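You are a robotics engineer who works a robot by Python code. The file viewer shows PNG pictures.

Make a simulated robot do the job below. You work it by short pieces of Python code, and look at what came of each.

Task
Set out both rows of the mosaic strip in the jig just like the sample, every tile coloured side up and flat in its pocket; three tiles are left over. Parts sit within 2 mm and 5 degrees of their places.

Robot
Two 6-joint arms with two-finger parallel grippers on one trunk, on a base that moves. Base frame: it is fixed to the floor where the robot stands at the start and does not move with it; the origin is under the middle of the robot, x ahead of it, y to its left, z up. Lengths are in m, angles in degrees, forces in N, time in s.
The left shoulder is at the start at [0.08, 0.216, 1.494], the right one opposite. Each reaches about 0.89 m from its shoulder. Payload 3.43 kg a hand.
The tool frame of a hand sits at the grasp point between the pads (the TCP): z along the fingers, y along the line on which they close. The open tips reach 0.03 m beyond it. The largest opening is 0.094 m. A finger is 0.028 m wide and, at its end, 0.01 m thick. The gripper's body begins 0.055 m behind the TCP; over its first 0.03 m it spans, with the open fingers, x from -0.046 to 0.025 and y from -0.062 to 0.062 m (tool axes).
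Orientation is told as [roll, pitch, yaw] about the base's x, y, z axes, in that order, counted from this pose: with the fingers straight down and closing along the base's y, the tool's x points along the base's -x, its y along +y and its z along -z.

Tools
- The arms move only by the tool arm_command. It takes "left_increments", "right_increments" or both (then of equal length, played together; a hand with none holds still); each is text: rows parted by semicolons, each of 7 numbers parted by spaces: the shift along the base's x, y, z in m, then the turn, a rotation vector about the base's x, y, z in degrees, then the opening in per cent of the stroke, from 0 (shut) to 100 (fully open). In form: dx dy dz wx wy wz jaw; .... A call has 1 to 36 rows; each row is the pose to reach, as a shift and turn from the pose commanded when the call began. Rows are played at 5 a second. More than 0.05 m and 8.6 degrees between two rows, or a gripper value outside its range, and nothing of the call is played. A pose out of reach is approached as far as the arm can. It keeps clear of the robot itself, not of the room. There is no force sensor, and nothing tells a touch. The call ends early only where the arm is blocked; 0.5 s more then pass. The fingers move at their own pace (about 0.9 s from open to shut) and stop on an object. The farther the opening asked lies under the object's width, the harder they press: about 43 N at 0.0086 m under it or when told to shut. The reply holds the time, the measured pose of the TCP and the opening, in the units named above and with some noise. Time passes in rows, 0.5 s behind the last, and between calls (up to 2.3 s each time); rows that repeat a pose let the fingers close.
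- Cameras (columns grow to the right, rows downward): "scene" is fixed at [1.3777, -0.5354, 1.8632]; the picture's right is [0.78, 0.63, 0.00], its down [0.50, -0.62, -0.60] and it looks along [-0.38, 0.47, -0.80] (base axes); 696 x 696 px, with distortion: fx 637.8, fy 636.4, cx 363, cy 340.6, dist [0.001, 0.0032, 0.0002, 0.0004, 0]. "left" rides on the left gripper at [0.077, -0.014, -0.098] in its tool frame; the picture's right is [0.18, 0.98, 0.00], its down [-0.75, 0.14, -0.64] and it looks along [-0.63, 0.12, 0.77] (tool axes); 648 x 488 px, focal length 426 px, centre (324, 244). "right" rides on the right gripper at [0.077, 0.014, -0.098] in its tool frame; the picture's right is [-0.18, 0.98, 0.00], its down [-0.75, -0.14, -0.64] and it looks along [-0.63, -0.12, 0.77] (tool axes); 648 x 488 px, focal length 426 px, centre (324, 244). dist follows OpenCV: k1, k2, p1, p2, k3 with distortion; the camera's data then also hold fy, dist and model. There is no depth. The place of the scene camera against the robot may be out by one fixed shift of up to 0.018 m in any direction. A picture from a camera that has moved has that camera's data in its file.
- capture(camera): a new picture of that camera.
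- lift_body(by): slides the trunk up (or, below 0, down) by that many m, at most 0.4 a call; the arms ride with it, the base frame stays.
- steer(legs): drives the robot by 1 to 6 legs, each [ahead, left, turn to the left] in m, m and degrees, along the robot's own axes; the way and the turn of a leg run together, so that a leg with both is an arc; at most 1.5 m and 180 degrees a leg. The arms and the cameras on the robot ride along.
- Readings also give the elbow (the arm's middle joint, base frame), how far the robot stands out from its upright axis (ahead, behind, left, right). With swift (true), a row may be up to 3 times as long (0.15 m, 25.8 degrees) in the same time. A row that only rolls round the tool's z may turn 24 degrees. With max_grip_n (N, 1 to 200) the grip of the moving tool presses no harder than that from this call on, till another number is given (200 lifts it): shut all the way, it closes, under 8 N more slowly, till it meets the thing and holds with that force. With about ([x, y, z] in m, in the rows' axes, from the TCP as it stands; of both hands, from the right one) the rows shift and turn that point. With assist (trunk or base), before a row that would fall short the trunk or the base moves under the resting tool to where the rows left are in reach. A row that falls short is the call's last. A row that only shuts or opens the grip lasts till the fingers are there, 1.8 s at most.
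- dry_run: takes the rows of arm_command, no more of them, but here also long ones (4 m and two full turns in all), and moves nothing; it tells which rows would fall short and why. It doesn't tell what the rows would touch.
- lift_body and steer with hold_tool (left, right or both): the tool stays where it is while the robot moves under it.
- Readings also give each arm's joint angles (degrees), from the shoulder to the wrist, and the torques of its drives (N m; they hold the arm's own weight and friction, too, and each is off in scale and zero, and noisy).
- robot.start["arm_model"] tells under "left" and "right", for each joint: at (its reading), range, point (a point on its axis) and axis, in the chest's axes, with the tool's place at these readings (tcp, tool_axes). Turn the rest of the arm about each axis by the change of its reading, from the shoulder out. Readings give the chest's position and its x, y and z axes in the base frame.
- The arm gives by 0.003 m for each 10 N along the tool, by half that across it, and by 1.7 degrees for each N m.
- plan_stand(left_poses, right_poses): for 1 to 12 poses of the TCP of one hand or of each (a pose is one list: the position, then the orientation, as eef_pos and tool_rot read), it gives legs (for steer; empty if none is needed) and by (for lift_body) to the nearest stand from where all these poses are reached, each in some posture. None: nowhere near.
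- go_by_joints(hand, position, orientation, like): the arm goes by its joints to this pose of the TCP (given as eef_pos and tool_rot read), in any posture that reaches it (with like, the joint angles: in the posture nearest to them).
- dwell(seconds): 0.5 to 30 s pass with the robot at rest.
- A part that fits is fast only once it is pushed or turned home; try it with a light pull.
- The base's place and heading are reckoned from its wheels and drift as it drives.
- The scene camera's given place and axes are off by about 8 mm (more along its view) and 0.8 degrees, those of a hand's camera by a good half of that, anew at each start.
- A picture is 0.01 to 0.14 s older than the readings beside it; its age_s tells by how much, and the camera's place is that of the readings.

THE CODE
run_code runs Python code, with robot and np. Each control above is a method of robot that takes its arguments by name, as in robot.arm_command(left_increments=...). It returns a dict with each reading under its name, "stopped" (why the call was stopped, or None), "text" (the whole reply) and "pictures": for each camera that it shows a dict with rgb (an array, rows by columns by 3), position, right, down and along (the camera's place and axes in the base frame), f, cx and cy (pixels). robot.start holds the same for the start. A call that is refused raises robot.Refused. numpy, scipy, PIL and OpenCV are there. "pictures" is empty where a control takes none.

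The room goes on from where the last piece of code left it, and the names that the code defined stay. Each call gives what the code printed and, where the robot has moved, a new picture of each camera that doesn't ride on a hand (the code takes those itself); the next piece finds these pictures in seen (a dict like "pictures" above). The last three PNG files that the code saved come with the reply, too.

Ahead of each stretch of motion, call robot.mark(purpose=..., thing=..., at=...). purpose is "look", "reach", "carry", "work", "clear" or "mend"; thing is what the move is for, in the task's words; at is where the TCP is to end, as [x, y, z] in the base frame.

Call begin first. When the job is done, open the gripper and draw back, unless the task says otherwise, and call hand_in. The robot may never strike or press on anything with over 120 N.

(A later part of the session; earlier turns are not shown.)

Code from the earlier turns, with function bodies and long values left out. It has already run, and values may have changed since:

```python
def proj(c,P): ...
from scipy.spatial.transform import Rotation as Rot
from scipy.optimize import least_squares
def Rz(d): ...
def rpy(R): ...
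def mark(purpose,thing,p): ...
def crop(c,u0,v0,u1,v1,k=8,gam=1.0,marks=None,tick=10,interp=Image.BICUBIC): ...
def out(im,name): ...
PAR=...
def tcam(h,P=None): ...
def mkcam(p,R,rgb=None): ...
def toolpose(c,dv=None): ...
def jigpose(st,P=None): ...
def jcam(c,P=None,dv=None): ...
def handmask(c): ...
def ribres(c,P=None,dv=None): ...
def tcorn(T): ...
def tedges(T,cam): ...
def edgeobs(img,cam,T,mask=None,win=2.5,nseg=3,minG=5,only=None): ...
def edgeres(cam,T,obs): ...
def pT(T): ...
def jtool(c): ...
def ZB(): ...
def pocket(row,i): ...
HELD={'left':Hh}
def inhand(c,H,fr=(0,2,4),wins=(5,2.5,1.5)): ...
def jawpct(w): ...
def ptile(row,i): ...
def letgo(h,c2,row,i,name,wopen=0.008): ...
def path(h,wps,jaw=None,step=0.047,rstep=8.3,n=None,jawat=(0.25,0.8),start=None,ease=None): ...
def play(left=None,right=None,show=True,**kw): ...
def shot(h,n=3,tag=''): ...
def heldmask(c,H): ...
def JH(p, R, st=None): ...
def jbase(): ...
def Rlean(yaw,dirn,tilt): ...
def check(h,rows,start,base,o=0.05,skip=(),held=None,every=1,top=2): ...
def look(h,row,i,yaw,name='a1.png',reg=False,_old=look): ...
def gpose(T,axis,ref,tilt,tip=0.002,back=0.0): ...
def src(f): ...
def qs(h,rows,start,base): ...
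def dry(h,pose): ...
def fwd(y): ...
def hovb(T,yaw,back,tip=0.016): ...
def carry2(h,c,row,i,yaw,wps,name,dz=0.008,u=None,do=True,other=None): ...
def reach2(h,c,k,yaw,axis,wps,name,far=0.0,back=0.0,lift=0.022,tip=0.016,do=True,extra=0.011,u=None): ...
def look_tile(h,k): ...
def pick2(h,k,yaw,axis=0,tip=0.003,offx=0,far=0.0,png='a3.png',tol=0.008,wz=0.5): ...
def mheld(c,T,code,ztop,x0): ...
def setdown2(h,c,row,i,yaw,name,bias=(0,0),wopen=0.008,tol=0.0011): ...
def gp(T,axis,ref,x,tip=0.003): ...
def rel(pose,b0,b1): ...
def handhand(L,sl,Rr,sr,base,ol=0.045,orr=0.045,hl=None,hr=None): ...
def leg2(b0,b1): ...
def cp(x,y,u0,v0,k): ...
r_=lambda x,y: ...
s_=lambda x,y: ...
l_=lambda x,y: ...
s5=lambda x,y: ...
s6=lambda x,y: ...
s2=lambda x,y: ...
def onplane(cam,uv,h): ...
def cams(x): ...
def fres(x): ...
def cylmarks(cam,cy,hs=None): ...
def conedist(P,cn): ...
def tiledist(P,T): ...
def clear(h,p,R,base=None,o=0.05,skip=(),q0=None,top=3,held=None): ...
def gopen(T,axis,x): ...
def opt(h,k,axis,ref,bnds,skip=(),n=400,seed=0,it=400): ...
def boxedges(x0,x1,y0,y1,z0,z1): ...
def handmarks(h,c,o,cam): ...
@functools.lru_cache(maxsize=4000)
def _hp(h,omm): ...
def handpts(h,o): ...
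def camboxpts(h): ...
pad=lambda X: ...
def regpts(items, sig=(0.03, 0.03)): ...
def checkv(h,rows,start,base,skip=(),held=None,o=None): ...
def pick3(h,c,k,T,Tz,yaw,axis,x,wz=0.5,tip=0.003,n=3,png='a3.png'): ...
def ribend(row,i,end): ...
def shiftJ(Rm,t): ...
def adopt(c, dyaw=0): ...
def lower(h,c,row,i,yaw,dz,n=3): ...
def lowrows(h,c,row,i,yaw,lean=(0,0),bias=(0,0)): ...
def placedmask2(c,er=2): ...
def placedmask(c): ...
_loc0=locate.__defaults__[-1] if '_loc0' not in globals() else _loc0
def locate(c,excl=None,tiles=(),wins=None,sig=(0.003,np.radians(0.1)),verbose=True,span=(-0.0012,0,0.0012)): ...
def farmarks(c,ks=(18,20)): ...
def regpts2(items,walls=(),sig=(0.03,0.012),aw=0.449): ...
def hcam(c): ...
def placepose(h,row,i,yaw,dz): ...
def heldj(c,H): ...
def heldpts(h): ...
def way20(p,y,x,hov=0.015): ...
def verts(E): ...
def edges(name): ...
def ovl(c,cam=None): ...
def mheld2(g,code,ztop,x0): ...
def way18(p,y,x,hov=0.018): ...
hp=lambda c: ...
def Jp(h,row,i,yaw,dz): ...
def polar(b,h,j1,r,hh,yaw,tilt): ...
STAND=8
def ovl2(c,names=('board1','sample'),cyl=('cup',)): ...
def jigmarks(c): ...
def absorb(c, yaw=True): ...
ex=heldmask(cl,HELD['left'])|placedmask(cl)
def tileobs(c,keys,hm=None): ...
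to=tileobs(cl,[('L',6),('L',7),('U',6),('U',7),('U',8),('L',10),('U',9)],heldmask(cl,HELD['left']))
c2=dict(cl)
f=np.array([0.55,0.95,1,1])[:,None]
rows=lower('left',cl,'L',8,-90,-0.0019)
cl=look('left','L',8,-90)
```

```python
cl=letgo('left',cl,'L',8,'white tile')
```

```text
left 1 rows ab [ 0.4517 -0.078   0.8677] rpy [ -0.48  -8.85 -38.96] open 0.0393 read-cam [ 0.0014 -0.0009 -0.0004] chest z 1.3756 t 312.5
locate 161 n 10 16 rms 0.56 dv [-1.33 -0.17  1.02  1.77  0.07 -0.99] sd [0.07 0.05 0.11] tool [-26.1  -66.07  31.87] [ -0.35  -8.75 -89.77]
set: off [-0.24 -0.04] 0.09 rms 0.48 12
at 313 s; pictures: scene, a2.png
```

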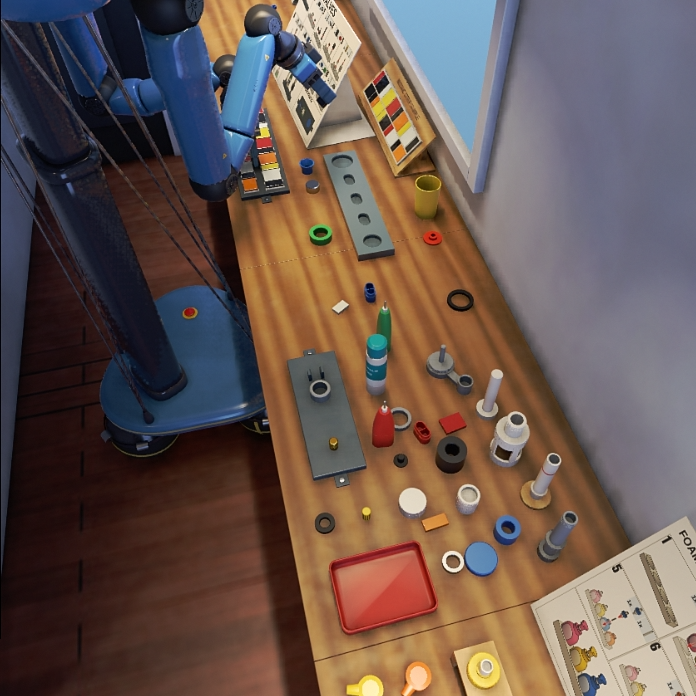

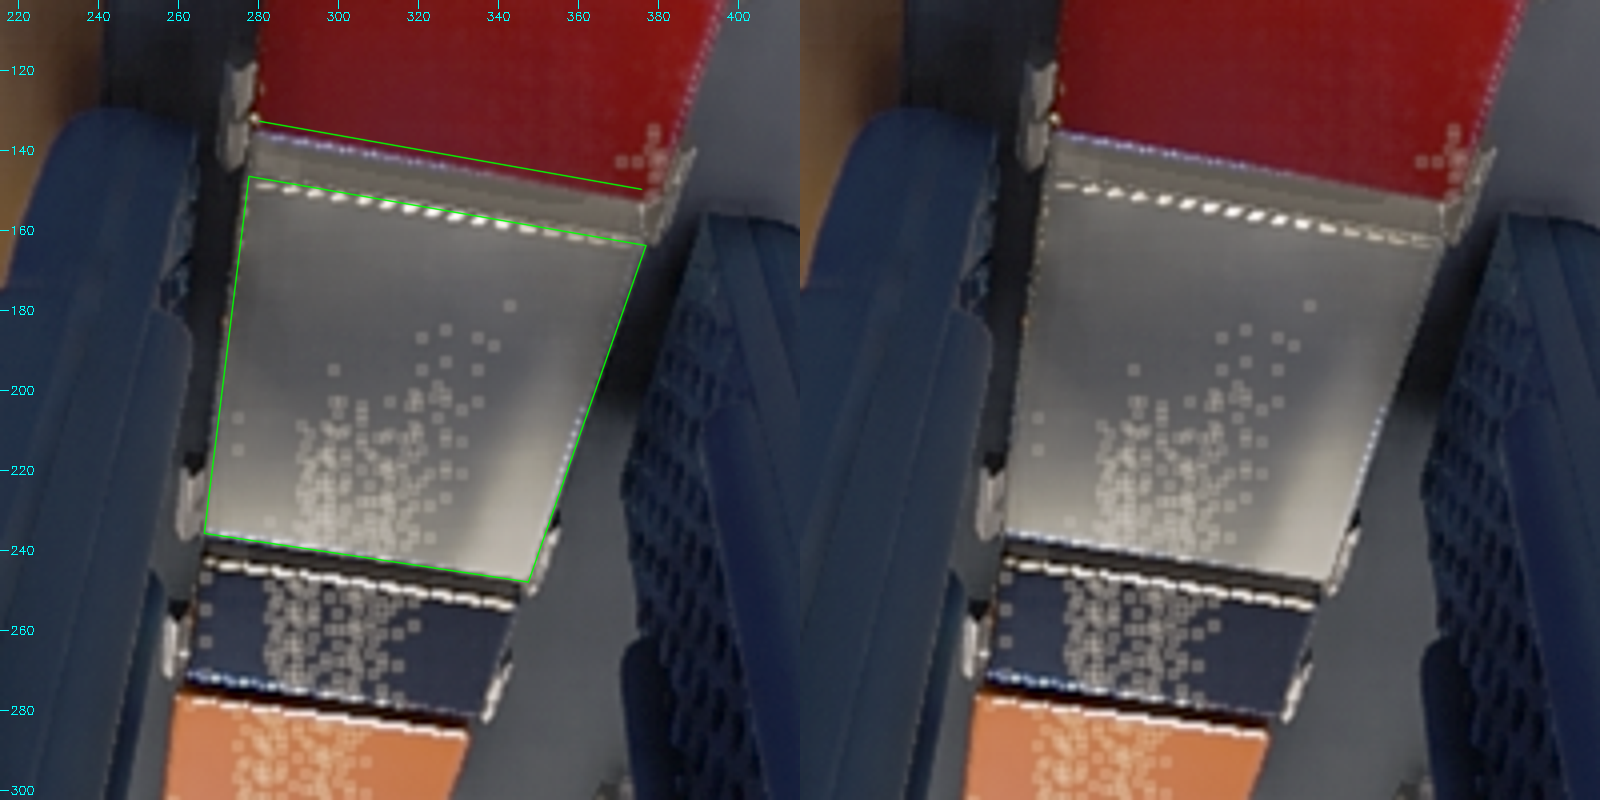

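```python
cr=shot('right');b8=jbase();print(np.round(b8,4),hp(cr)[0])
pl_,Rl_=hp(cl);sl,sr=toolpose(cl),toolpose(cr)
wl=[JH(pl_+[0,0.003,0.028],Rl_),JH(*polar(b8,'left',-22,0.31,0.115,-70,6)),JH(*polar(b8,'left',5,0.31,0.125,-44,6)),JH(*polar(b8,'left',34,0.32,0.125,-15,6))]
rl=path('left',wl,jawpct(0.06),start=sl,jawat=(0.35,0.7));check('left',rl,sl,b8,0.04);print(qs('left',rl,sl,b8))
pt,Rt=Jp('right','L',1,90,0.008)
wr=[JH((0.10,-0.03,0.195),Rlean(40,50,24)),JH((0.005,0.085,0.11),Rlean(75,75,6)),JH(pt+[0.004,-0.022,0.018],Rz(-3)@Rt),JH(pt,Rt)]
rr=path('right',wr,start=sr);check('right',rr,sr,b8,0.032,held=heldpts('right'));print(qs('right',rr,sr,b8))
for d in(2,3,4,5):
    R2=np.r_[np.tile([0,0,0,0,0,0,rr[0,6]],(d,1)),rr];handhand(rl,sl,R2,sr,b8,.06,.032,hr=heldpts('right'))
```

```text
[-0.286  -0.1882 28.9588  0.5541] [ 0.1685 -0.1179  0.2314]
left worst (104, 'bluefun', 'fingers') (138, 'wedge1', 'fingers') row 0 of 15 [-0.026 -0.065  0.067] | max ik err 0.0033 | end (230, 'bench', 'arm') [  34.   -5.    0.  127.    0. -115.  -78.]
[[ -26  -65   67  -43   -7    0  118    9 -109  -73    0]
 [ -25  -54   85  -42   -6    0  121    8 -112  -71    0]
 [ -19  -20   99  -37   -6    0  124    5 -114  -71    0]
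 [ -12   27  108  -30   -6    0  125    3 -115  -74    0]
 [ -12   71  114  -23   -6    0  127    0 -115  -77    0]
 [ -19  107  118  -16   -6    0  127    0 -115  -77    0]
 [ -29  145  122   -9   -6    0  128    0 -115  -77    2]
 [ -44  182  124   -2   -6    0  128    0 -115  -78    3]
 [ -64  214  125    5   -6    0  128    0 -115  -78    3]
 [ -88  242  125   12   -7    0  128    0 -115  -78    3]
 [-112  270  125   19   -6    0  128    0 -115  -78    3]
 [-139  296  125   26   -6    0  128    0 -115  -78    3]
 [-161  315  125   31   -5    0  127    0 -115  -78    3]
 [-172  323  125   33   -5    0  127    0 -115  -78    3]
 [-175  325  125   34   -5    0  127    0 -115  -78    3]]
right worst (80, 'board1', 'fingers') (130, 'wedge1', 'fingers') row 0 of 13 [ 0.16  -0.107  0.228] | max ik err 0.0 | end (124, 'wedge1', 'fingers') [ -51.   26.    0.   73.   -1. -103.  -10.]
[[ 160 -107  228  -21   -4    0  141  -18 -107   23    0]
 [ 144  -86  221  -23   -3    0  140  -14 -109   21    0]
 [ 124  -61  210  -26   -2    0  137   -9 -109   18    0]
 [ 105  -36  198  -28   -1    0  134   -4 -109   16    0]
 [  84  -11  184  -32    1    0  130   -3 -110   13    0]
 [  63   15  166  -36    4    0  124   -2 -111   10    0]
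 [  42   40  146  -40    7    0  118   -1 -111    7    0]
 [  21   65  126  -43   10    0  110   -1 -110    3    0]
 [   1   90  106  -46   14    0  101    0 -110   -1    0]
 [ -15  116   88  -49   19    0   90    0 -109   -5    0]
 [ -24  139   71  -51   24    0   80    0 -107   -8    0]
 [ -26  152   60  -51   26    0   75   -1 -104   -9    0]
 [ -26  155   58  -51   26    0   73   -1 -103  -10    0]]
hand to hand [47, 55, 77, 91, 103, 110, 110, 107, 108, 111, 118, 111, 109, 113, 114]
hand to hand [47, 55, 81, 109, 122, 134, 145, 146, 142, 143, 147, 147, 131, 119, 115, 114]
hand to hand [47, 55, 81, 117, 139, 154, 169, 180, 180, 177, 179, 176, 166, 141, 121, 115, 114]
hand to hand [47, 55, 81, 117, 148, 170, 190, 206, 215, 214, 211, 204, 192, 174, 143, 121, 115, 114]
at 313 s; pictures: none, as the robot has not moved
```

```python
wl=[JH(pl_+[0,0.003,0.028],Rl_),JH(*polar(b8,'left',-22,0.31,0.105,-70,9)),JH(*polar(b8,'left',5,0.31,0.112,-44,10)),JH(*polar(b8,'left',34,0.32,0.112,-15,10))]
rl=path('left',wl,jawpct(0.06),start=sl,jawat=(0.35,0.7));check('left',rl,sl,b8,0.04);print(qs('left',rl,sl,b8)[:,8].min(),rl[:3])
pt,Rt=Jp('right','L',1,90,0.009)
wr=[JH((0.10,-0.03,0.195),Rlean(40,50,24)),JH((0.005,0.085,0.11),Rlean(75,75,6)),JH(pt+[0.004,-0.022,0.018],Rz(-3)@Rt),JH(pt,Rt)]
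rr=path('right',wr,start=sr);check('right',rr,sr,b8,0.032,held=heldpts('right'))
d=3;R2=np.r_[np.tile([0,0,0,0,0,0,rr[0,6]],(d,1)),rr];N=max(len(rl),len(R2))
pad=lambda r:np.r_[r,np.tile(r[-1],(N-len(r),1))]
assert handhand(rl,sl,R2,sr,b8,.06,.032,hr=heldpts('right'))>40
mark('carry','black tile',placepose('right','L',1,90,-0.003)[0]);play(left=pad(rl),right=pad(R2))
cr=shot('right');out(crop(cr,0,0,648,400,2,0.7,marks=jigmarks(cr),tick=20),'a1.png');print(jtool(cr)[0],rpy(jtool(cr)[1]))
```

```text
left worst (104, 'bluefun', 'fingers') (138, 'wedge1', 'fingers') row 0 of 15 [-0.026 -0.065  0.067] | max ik err 0.0 | end (231, 'bench', 'arm') [  34.   -7.    0.  127.    0. -109.  -78.]
-112 [[-0.001   0.0009  0.0201 -0.     -0.      0.     41.9608]
 [-0.0084  0.0087  0.036   1.7381  0.2241  3.1465 41.9608]
 [-0.0317  0.0358  0.0464  4.7746  0.6155  8.6435 41.9608]]
right worst (80, 'board1', 'fingers') (130, 'wedge1', 'fingers') row 0 of 13 [ 0.16  -0.107  0.228] | max ik err 0.0 | end (125, 'board1', 'fingers') [ -51.   26.    0.   73.   -1. -103.  -10.]
hand to hand [47, 55, 82, 114, 127, 138, 148, 151, 146, 143, 145, 147, 132, 118, 114, 112]
left 16 rows ab [0.3183 0.3177 0.9322] rpy [ 9.89 -2.25 35.41] open 0.0606 read-cam [-0.0012 -0.0018 -0.0013] chest z 1.3756 t 316.0
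right 16 rows ab [0.4582 0.1446 0.8807] rpy [  0.04   3.64 140.66] open 0.0311 read-cam [0.001  0.0003 0.001 ] chest z 1.3756 t 316.0
[-0.0274  0.1562  0.0447] [-0.0115  3.6107 89.9189]
at 316 s; pictures: scene, a1.png
```

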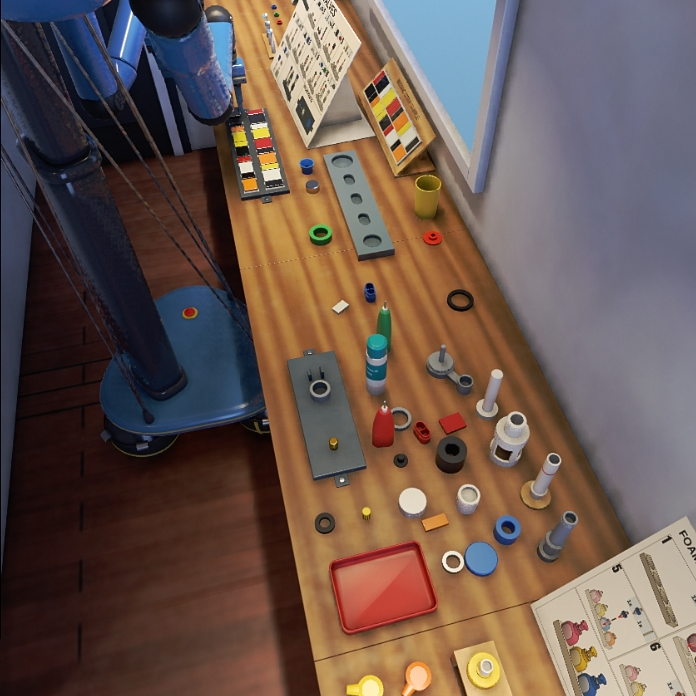

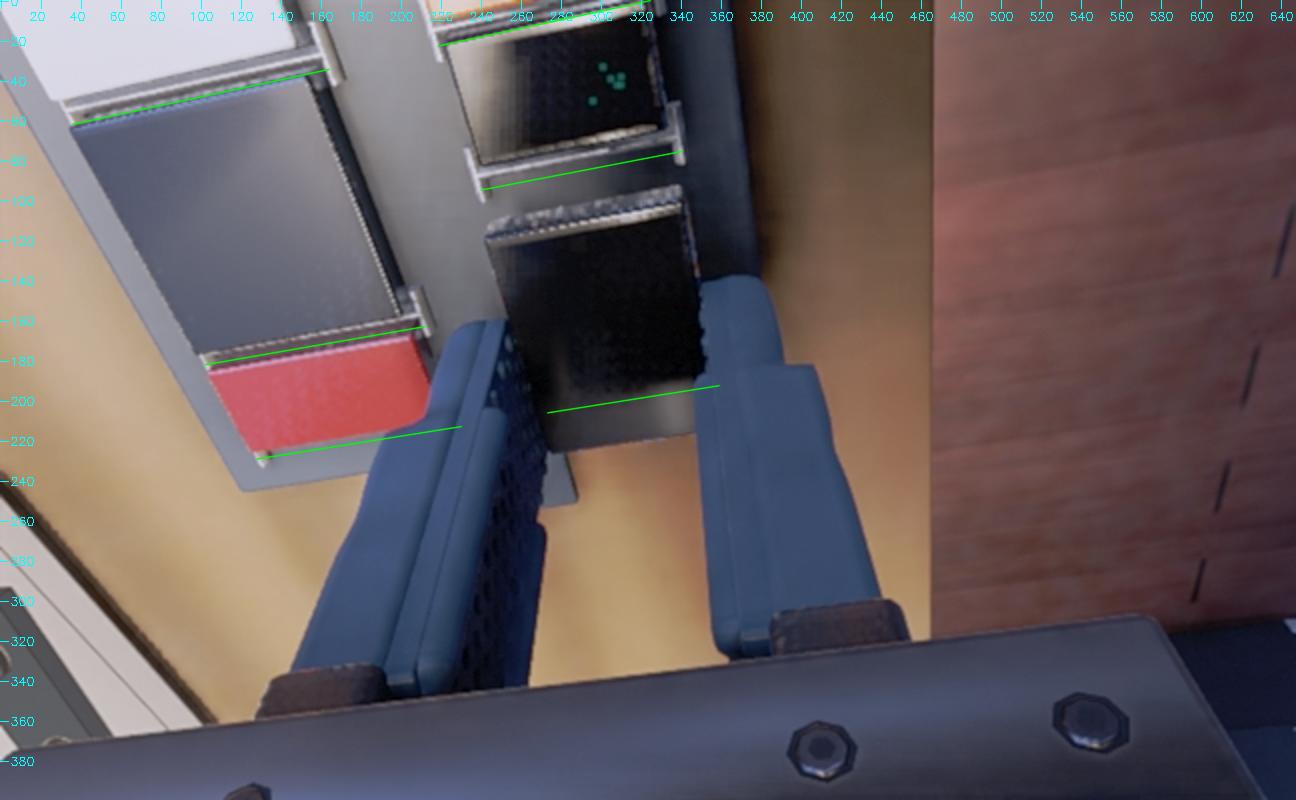

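```python
cr['dv'][:3]=jigpose(STAND)[1]@np.array([0,-0.0025,0])
ex=heldmask(cr,HELD['right'])|placedmask(cr);locate(cr,ex);absorb(cr,False);ex=heldmask(cr,HELD['right'])|placedmask(cr);locate(cr,ex)
q,y=heldj(cr,HELD['right']);print(((q[:2]-pocket('L',1))*1e3).round(2),q[2],y)
for fr in((0,2),(0,2,3),(0,2,4)):
    H2,o_,e=inhand(cr,HELD['right'],fr,(2,1.5));print(fr,pT(H2),round(e,2),len(o_))
mk=jigmarks(cr)+[o[4] for o in cr['rib']]+[proj(hcam(cr),tcorn(HELD['right'])[lv][[a,b]]) for lv,a,b,_ in tedges(HELD['right'],hcam(cr))]
out(crop(cr,20,0,420,270,3,0.7,marks=mk,tick=20),'a1.png')
```

```text
locate 163 n 0 9 rms 1.15 dv [-0.3  -0.37  1.33 -0.    0.04 -1.75] sd [2.33 1.91 0.28] tool [-27.91 156.24  45.99] [-0.01  3.61 89.82]
J [ 0.48   -0.013   0.8353 -0.0005  0.0009 -0.0413] [-0.2865 -0.1885 28.9588  0.5554]
locate 163 n 4 10 rms 0.71 dv [-1.76  1.45 -0.3   0.49 -0.33 -0.93] sd [0.1  0.11 0.21] tool [-27.9  158.52  45.68] [-0.05  3.61 89.86]
[-1.44  2.99] 0.01135381539955245 89.86598930591656
(0, 2) a -9.6 b 0.0 th -0.11 ztop -27.00 size 41.44 x 31.44 x 7.36 0.19 10
(0, 2, 3) a -9.7 b 0.0 th -0.15 ztop -26.75 size 41.44 x 31.44 x 7.36 0.14 10
(0, 2, 4) a -9.6 b 0.0 th -0.14 ztop -27.00 size 41.52 x 31.44 x 7.36 0.14 10
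at 316 s; pictures: a1.png
```

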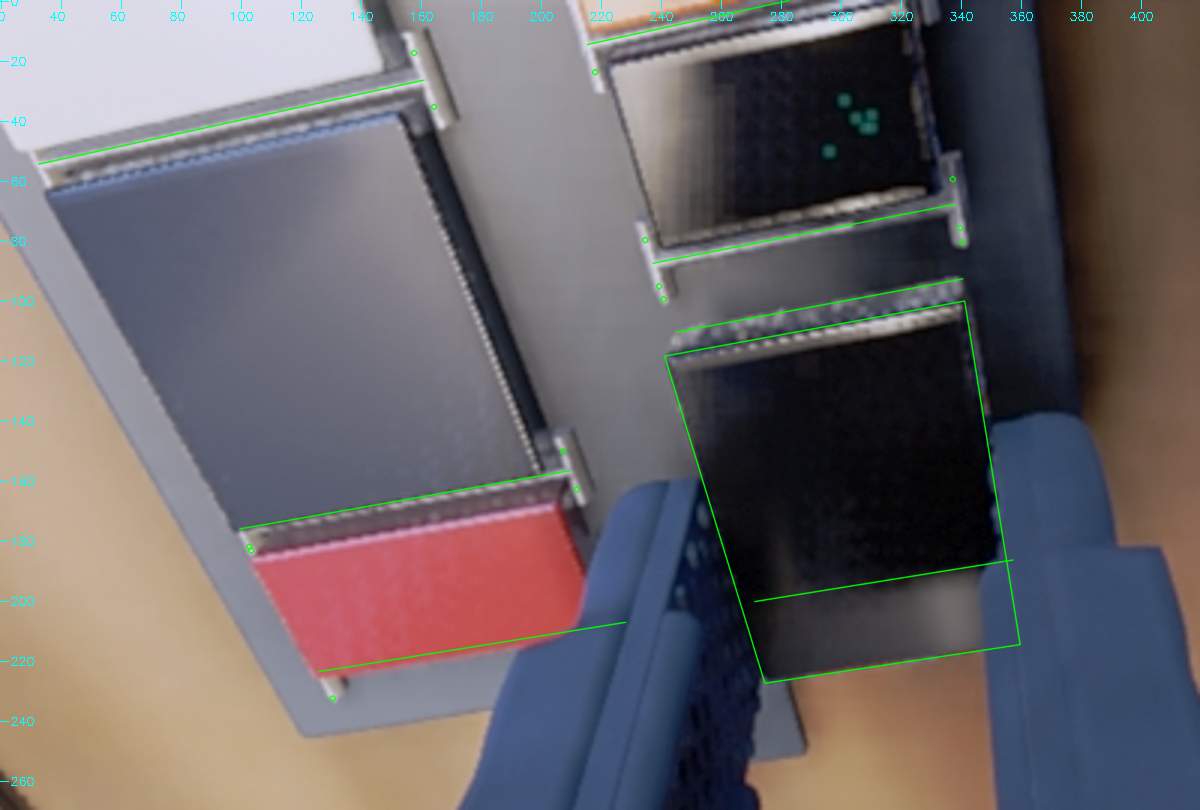

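```python
absorb(cr,False);ex=heldmask(cr,HELD['right'])|placedmask(cr);locate(cr,ex)
print([(o[0],o[1],round(r,2)) for o,r in zip(cr['rib'],ribres(cr))])
to=tileobs(cr,[('L',2),('L',3),('U',1),('U',2),('U',3)],heldmask(cr,HELD['right']))
c2=dict(cr);c2['dv']=cr['dv'].copy();_loc0(c2,ex,to,(0.003,),(0.003,np.radians(0.1)),True)
for c in(cr,c2):
    q,y=heldj(c,HELD['right']);print(((q[:2]-pocket('L',1))*1e3).round(2),q[2],y)
cam=jcam(c2);mk=jigmarks(c2)
for key in(('L',2),('L',3),('U',1),('U',2),('U',3)):
    q=proj(cam,tcorn(ptile(*key))[0]);mk+=[q[[i,(i+1)%4]] for i in range(4)]
out(crop(cr,20,0,420,270,3,0.7,marks=mk,tick=20),'a1.png')
```

```text
J [ 0.4799 -0.0153  0.8356 -0.0005  0.0009 -0.0413] [-0.2865 -0.1862 28.9588  0.5551]
locate 163 n 7 11 rms 0.18 dv [ 0.1   0.05 -0.06 -0.14 -0.27 -2.56] sd [0.09 0.1  0.19] tool [-27.8  158.47  45.62] [-0.02  3.63 89.77]
[('b', 'U', np.float64(-0.18)), ('s', 'U', np.float64(0.49)), ('b', 'U', np.float64(-0.22)), ('b', 'U', np.float64(0.01)), ('s', 'U', np.float64(-0.05)), ('s', 'U', np.float64(-0.11)), ('b', 'U', np.float64(-0.1)), ('b', 'U', np.float64(-0.05)), ('s', 'L', np.float64(0.2)), ('s', 'L', np.float64(0.06)), ('b', 'L', np.float64(-0.07)), ('b', 'L', np.float64(0.08)), ('s', 'L', np.float64(-0.08)), ('b', 'L', np.float64(0.21)), ('b', 'L', np.float64(0.19)), ('s', 'L', np.float64(-0.32)), ('b', 'L', np.float64(0.11)), ('b', 'L', np.float64(-0.02))]
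('L', 2) [(0, np.float64(-0.7)), (0, np.float64(1.3)), (0, np.float64(1.3)), (3, np.float64(-1.2)), (3, np.float64(-1.2)), (3, np.float64(-1.1))]
('U', 1) [(0, np.float64(0.8)), (0, np.float64(1.1)), (0, np.float64(0.9)), (0, np.float64(1.1)), (3, np.float64(-0.8))]
('U', 2) [(0, np.float64(0.6)), (0, np.float64(0.5)), (0, np.float64(0.3)), (0, np.float64(0.1)), (3, np.float64(-1.9)), (3, np.float64(-1.9)), (3, np.float64(-0.1)), (3, np.float64(-0.3))]
('U', 3) [(0, np.float64(-0.8)), (0, np.float64(-0.8)), (3, np.float64(1.2)), (3, np.float64(1.1)), (3, np.float64(1.0)), (3, np.float64(0.9))]
locate 163 n 7 11 rms 0.2 dv [ 0.12  0.04 -0.18  1.38 -0.17 -2.67] sd [0.08 0.09 0.19] tool [-27.79 158.45  45.5 ] [-0.08  3.57 89.76]
[-1.38  2.93] 0.01129454990164689 89.77275746077004
[-1.33  2.94] 0.011163049830223898 89.76652993431644
at 316 s; pictures: a1.png
```

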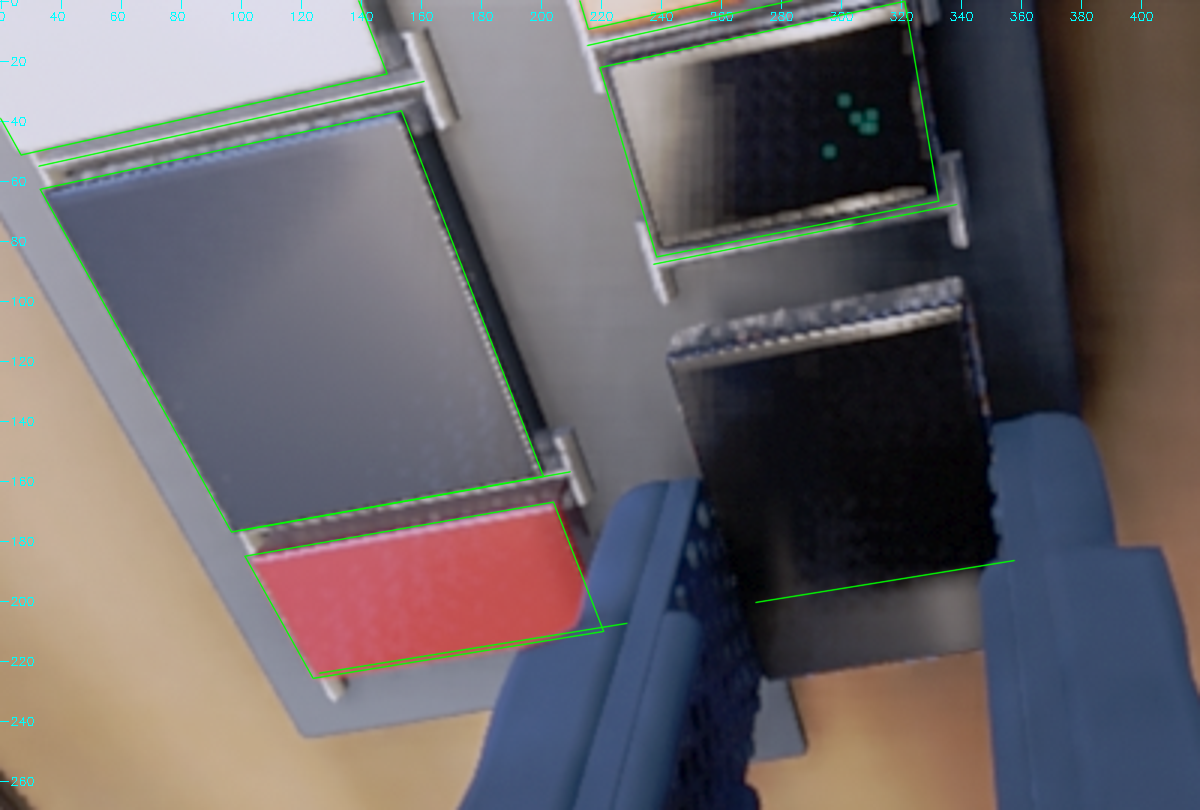

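```python
HELD['right'][0]=-0.0095
rows=lower('right',cr,'L',1,90,0.002);rows[:,:3]+=jigpose(STAND)[1]@np.array([0,-0.0005,0])
play(right=rows)
cr=look('right','L',1,90)
```

```text
inc [ 0.0031 -0.0008 -0.0093  0.1314  0.1841  0.227   0.    ]
right 3 rows ab [0.4598 0.1424 0.8691] rpy [ -0.01   3.16 140.68] open 0.0311 read-cam [ 0.0013 -0.0001  0.0006] chest z 1.3756 t 316.9
locate 164 n 4 7 rms 0.19 dv [ 2.09 -0.64  0.73  1.3   0.13 -2.33] sd [0.08 0.07 0.17] tool [-25.43 154.18  34.62] [-0.12  3.08 89.81]
in hand now dx -0.10 dth -0.64 rms 0.49 n 10 | bottom off centre [ 1.07 -1.13] z 0.21 yaw -0.19
at 317 s; pictures: scene, a1.png
```

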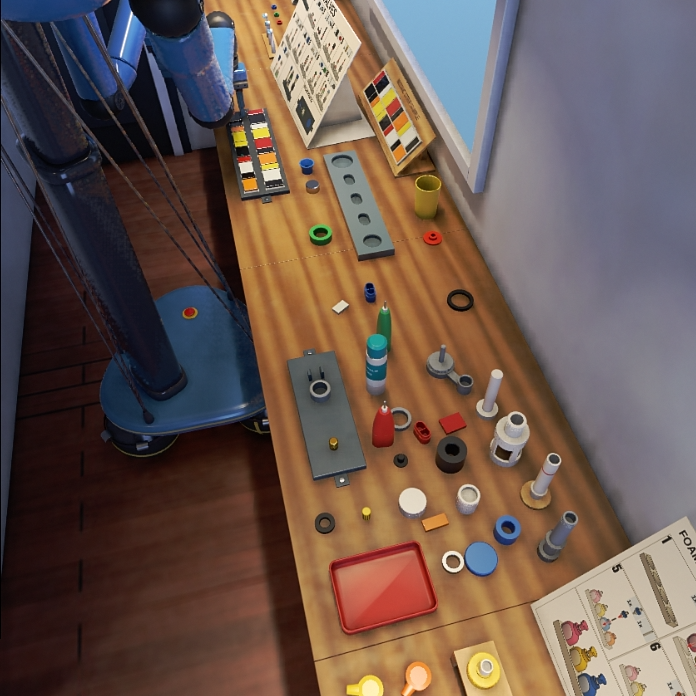

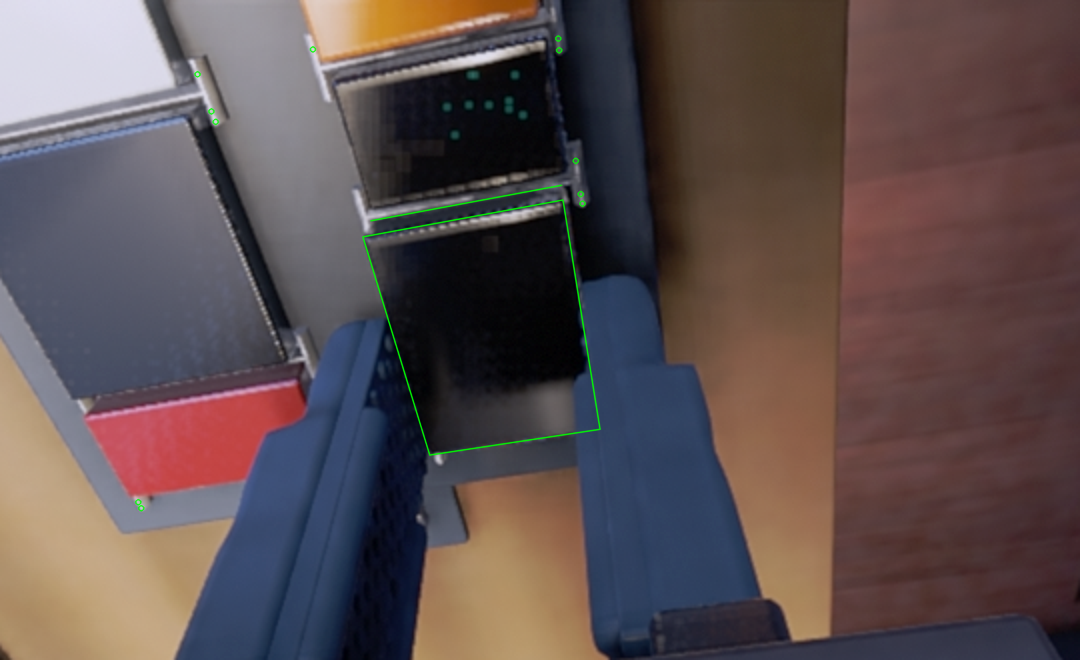

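```python
ex=heldmask(cr,HELD['right'])|placedmask(cr)
to=tileobs(cr,[('L',2),('L',3),('U',1),('U',2),('U',3)],heldmask(cr,HELD['right']))
c2=dict(cr);c2['dv']=cr['dv'].copy();_loc0(c2,ex,to,(0.003,),(0.003,np.radians(0.1)),True)
for c in(cr,c2):
    q,y=heldj(c,HELD['right']);print(((q[:2]-pocket('L',1))*1e3).round(2),q[2],y)
mk=jigmarks(c2)
out(crop(cr,180,20,400,260,4,0.7,marks=mk,tick=20),'a1.png')
```

```text
('L', 2) [(0, np.float64(-0.8)), (0, np.float64(1.7)), (0, np.float64(1.4)), (0, np.float64(1.3)), (2, np.float64(-0.9)), (2, np.float64(-1.2))]
('L', 3) [(0, np.float64(0.7)), (3, np.float64(0.2)), (3, np.float64(0.2)), (3, np.float64(-1.6)), (3, np.float64(-1.5))]
('U', 1) [(0, np.float64(1.1)), (0, np.float64(0.9)), (0, np.float64(0.9)), (0, np.float64(0.9)), (3, np.float64(-0.3))]
('U', 2) [(0, np.float64(0.8)), (0, np.float64(0.6)), (0, np.float64(0.3)), (0, np.float64(0.1)), (3, np.float64(0.1)), (3, np.float64(-1.7)), (3, np.float64(-1.8)), (3, np.float64(-0.3))]
('U', 3) [(0, np.float64(-0.8)), (3, np.float64(1.2)), (3, np.float64(1.0)), (3, np.float64(0.8)), (3, np.float64(0.7))]
locate 164 n 8 9 rms 0.25 dv [ 2.12 -0.62  0.69  2.33  0.24 -2.47] sd [0.06 0.06 0.16] tool [-25.39 154.16  34.58] [-0.16  3.03 89.8 ]
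[ 1.07 -1.13] 0.0002060318860887672 89.81419785646774
[ 1.13 -1.12] 0.00015540220256902298 89.80609818165608
at 317 s; pictures: a1.png
```

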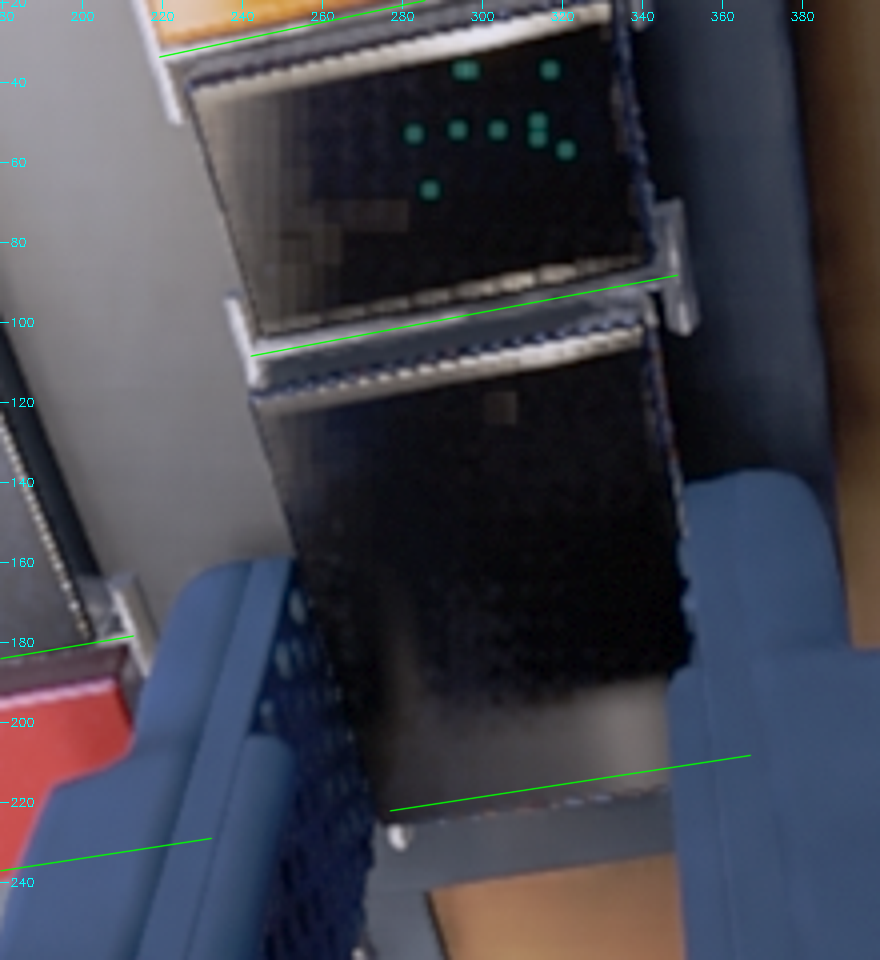

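```python
rows=lower('right',cr,'L',1,90,-0.0026);rows[:,2]=rows[-1,2]*np.array([0.0,0.55,1])
play(right=rows)
cr=look('right','L',1,90)
```

```text
inc [-0.0017  0.     -0.0029 -0.2983 -0.1757  0.1864  0.    ]
right 3 rows ab [0.459  0.1428 0.8675] rpy [  0.05   3.59 141.26] open 0.0311 read-cam [ 0.0017 -0.0003  0.0004] chest z 1.3756 t 317.9
locate 165 n 5 7 rms 0.18 dv [ 1.26 -0.65  0.39  0.68 -0.31 -4.27] sd [0.07 0.08 0.19] tool [-26.68 154.89  32.55] [-0.05  3.55 90.27]
in hand now dx -0.14 dth -0.35 rms 0.47 n 10 | bottom off centre [-0.15 -0.7 ] z -1.79 yaw 0.27
at 318 s; pictures: scene, a1.png
```

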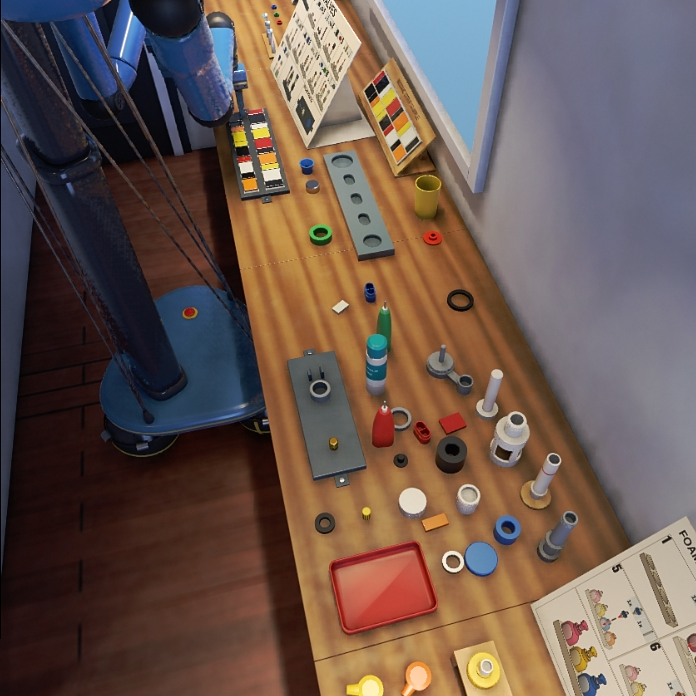

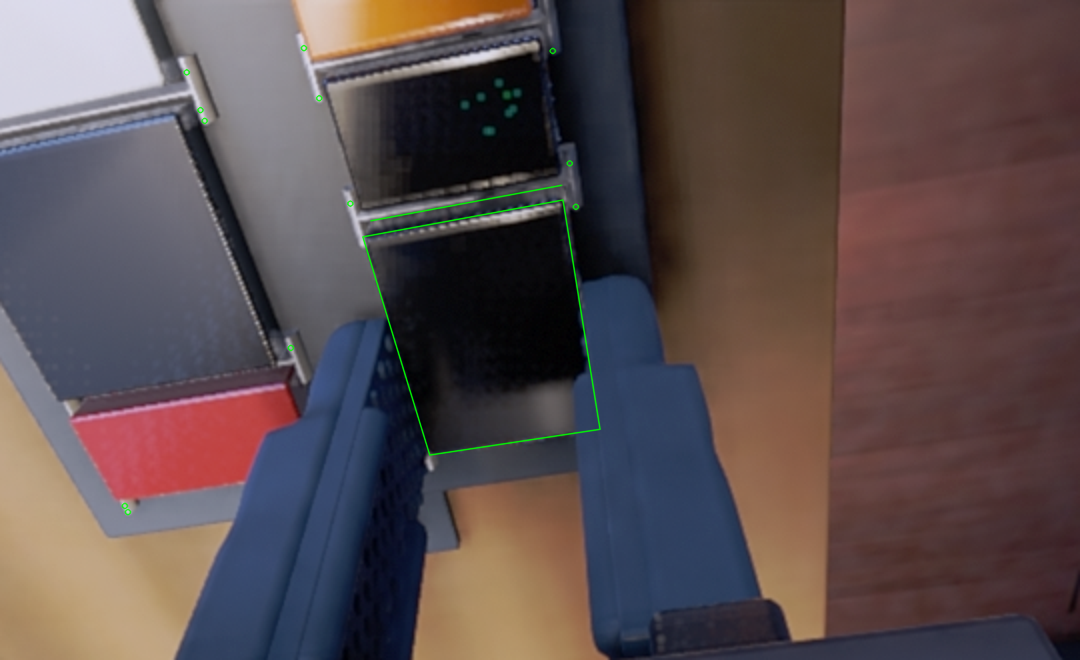

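```python
cr=letgo('right',cr,'L',1,'wide black tile')
```

```text
right 1 rows ab [0.4591 0.1429 0.867 ] rpy [  0.06   3.6  141.25] open 0.0391 read-cam [ 0.0017 -0.0004  0.0005] chest z 1.3756 t 318.5
locate 166 n 7 6 rms 0.16 dv [ 1.27 -0.55  0.33  0.38  0.8  -4.05] sd [0.07 0.07 0.14] tool [-26.54 155.09  32.09] [ 0.02  3.53 90.28]
set: off [-0.34 -0.4 ] -0.73 rms 0.41 9
at 319 s; pictures: scene, a2.png
```

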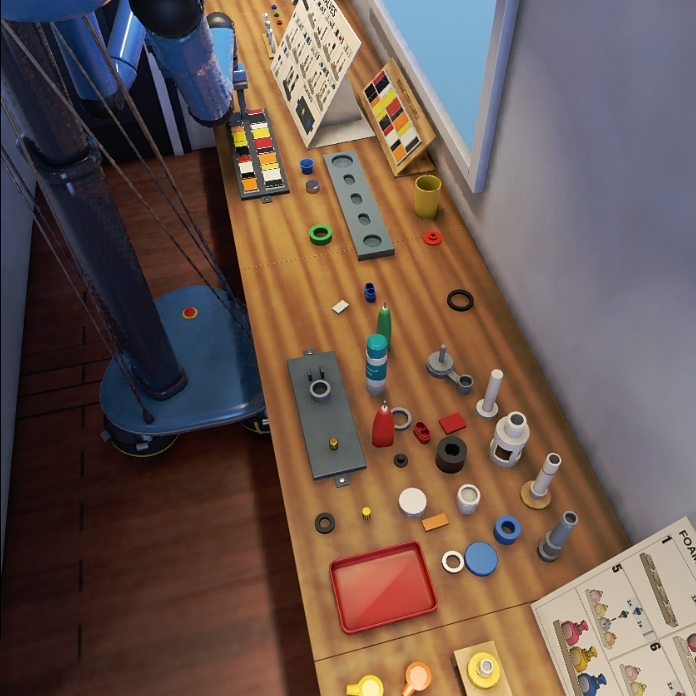

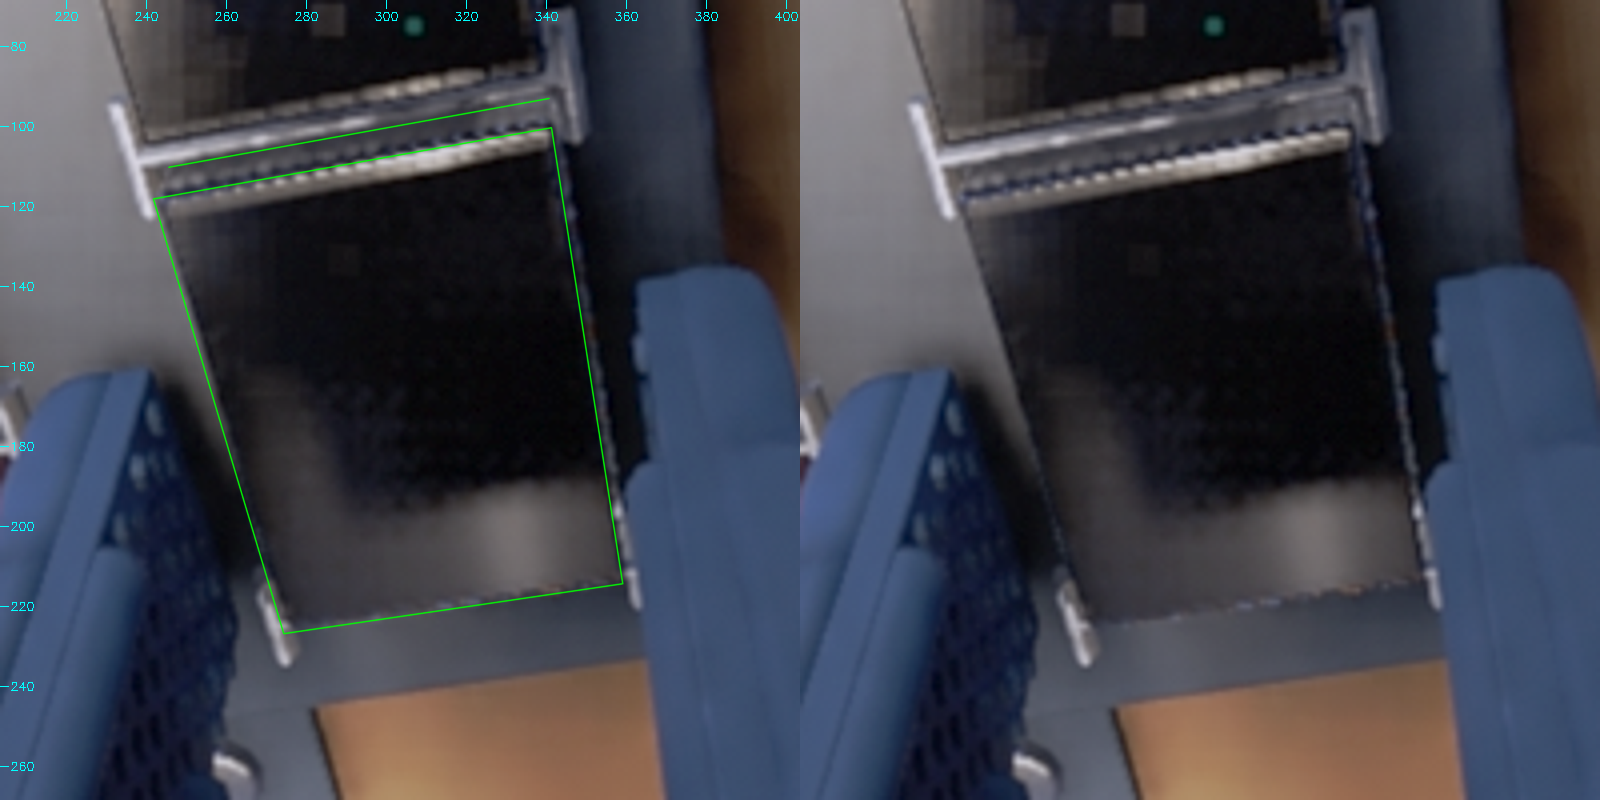

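```python
b8=jbase();t,Rc=tcam('right');cfake=dict(cr);cfake['read']=dict(cr['read']);cfake['read']['right_opening']=0.09;hm=handmask(cfake)
keys=[(r,i) for r in 'UL' for i in range(1,11)];C=np.array([tcorn(ptile(*k))[0] for k in keys])
def vis(p,R):
    cam=mkcam(p+[0,0,ZB()]+R@t,R@Rc);q=proj(cam,C.reshape(-1,3));u,v=np.round(q).astype(int).T
    ok=(u>2)&(u<645)&(v>2)&(v<485);ok[ok]=~hm[v[ok],u[ok]];return ok.reshape(-1,4)
rng=np.random.default_rng(0);res=[]
for n in range(1500):
    x=[rng.uniform(-45,5),rng.uniform(0.25,0.36),rng.uniform(0.11,0.2),rng.uniform(50,110),rng.uniform(4,25)]
    p,R=polar(b8,'right',-x[0],*x[1:]);v=vis(p,R);res.append((v.mean(),x,p,R,v))
res.sort(key=lambda r:-r[0]);n=0
for s_,x,p,R,v in res[:200]:
    cl_,q,e=clear('right',p,R,b8,0.09,top=1)
    if e<1e-4 and q[5]>-113 and q[3]<145:
        print(round(s_,2),np.round(x,2),p.round(3),q,cl_,[k for k,w in zip(keys,v) if w.sum()<2]);n+=1
        if n>7: break
```

```text
0.85 [-39.32   0.25   0.14 100.2   13.87] [-0.018 -0.1    0.141] [ -39.  -19.    0.  142.    0. -109.  -32.] [(112, 'bluefun', 'fingers')] [('U', 10), ('L', 10)]
0.85 [-41.63   0.26   0.13  76.44  15.07] [-0.026 -0.093  0.133] [ -42.  -20.    0.  140.    0. -105.   -6.] [(110, 'bluefun', 'fingers')] [('U', 10), ('L', 9), ('L', 10)]
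0.85 [-37.99   0.25   0.13  94.73  23.79] [-0.012 -0.102  0.128] [-38. -27.   0. 142.   0. -91. -28.] [(99, 'bluefun', 'fingers')] [('U', 10), ('L', 10)]
0.85 [-42.89   0.25   0.12  70.65  10.83] [-0.033 -0.096  0.116] [ -43.  -19.    0.  137.    0. -107.    1.] [(103, 'bluefun', 'fingers')] [('U', 1), ('L', 10)]
0.84 [-28.82   0.26   0.15 108.57  16.52] [ 0.029 -0.113  0.149] [ -29.  -18.    0.  142.    0. -107.  -51.] [(106, 'bluefun', 'fingers')] [('U', 10)]
0.82 [-42.56   0.27   0.13  79.13  14.15] [-0.026 -0.078  0.127] [ -42.  -17.    0.  137.    0. -106.   -8.] [(105, 'bluefun', 'fingers')] [('U', 10), ('L', 9), ('L', 10)]
0.81 [-40.91   0.25   0.11  76.9   11.31] [-0.025 -0.098  0.114] [ -41.  -19.    0.  137.    0. -106.   -7.] [(96, 'bluefun', 'fingers')] [('U', 1), ('U', 10), ('L', 10)]
0.81 [-24.93   0.25   0.13 106.7   23.09] [ 0.037 -0.132  0.132] [-25. -27.   0. 143.   0. -93. -53.] [(92, 'bluefun', 'fingers')] [('U', 10), ('L', 7)]
at 319 s; pictures: none, as the robot has not moved
```

```python
pr_,Rr_=hp(cr);sr=toolpose(cr)
pe,Re=polar(b8,'right',30,0.265,0.15,100,18);print(pe,vis(pe,Re).mean())
wr=[JH(pr_+[0,-0.003,0.028],Rr_),JH((-0.012,0.06,0.118),Rlean(93,72,6)),JH(pe,Re)]
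rr=path('right',wr,jawpct(0.09),start=sr,jawat=(0.3,0.75));m=check('right',rr,sr,b8,0.04);print(qs('right',rr,sr,b8));assert m>50
mark('clear','wide black tile',JH(pe,Re)[0]);play(right=rr)
cr=shot('right');cr['dv'][:3]=0
cam=jcam(cr);mk=[]
for key in keys:
    q=proj(cam,tcorn(ptile(*key))[0]);mk+=[q[[i,(i+1)%4]] for i in range(4)]
out(crop(cr,0,0,648,400,2,0.8,tick=0),'a1.png');out(crop(cr,0,0,648,400,2,0.8,marks=mk,tick=0),'a2.png')
```

```text
[ 0.0247 -0.109   0.15  ] 0.75
right worst (107, 'bluefun', 'fingers') (120, 'board1', 'fingers') row 7 of 10 [ 0.02  -0.091  0.149] | max ik err 0.0 | end (107, 'bluefun', 'fingers') [ -30.  -19.    0.  143.    0. -105.  -41.]
[[ -27  154   68  -51   26    0   76   -1 -105  -10    0]
 [ -25  140   90  -51   23    0   85   -1 -109  -11    0]
 [ -19   99  107  -49   15    0   99   -1 -112  -14    0]
 [ -11   56  119  -47    8    0  111   -1 -113  -18    0]
 [  -4   17  130  -45    2    0  120   -2 -113  -22    0]
 [   4  -22  139  -42   -4    0  128   -2 -113  -27    0]
 [  13  -61  146  -38  -11    0  136   -2 -110  -32    0]
 [  20  -91  149  -33  -16    0  140   -1 -108  -38    0]
 [  24 -106  150  -31  -18    0  142    0 -106  -40    0]
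 [  25 -109  150  -30  -19    0  143    0 -105  -41    0]]
right 10 rows ab [ 0.4997 -0.1237  0.9697] rpy [-11.57 -13.28 152.14] open 0.0897 read-cam [ 0.0007 -0.0003  0.0007] chest z 1.3756 t 321.0
at 321 s; pictures: scene, a1.png, a2.png
```

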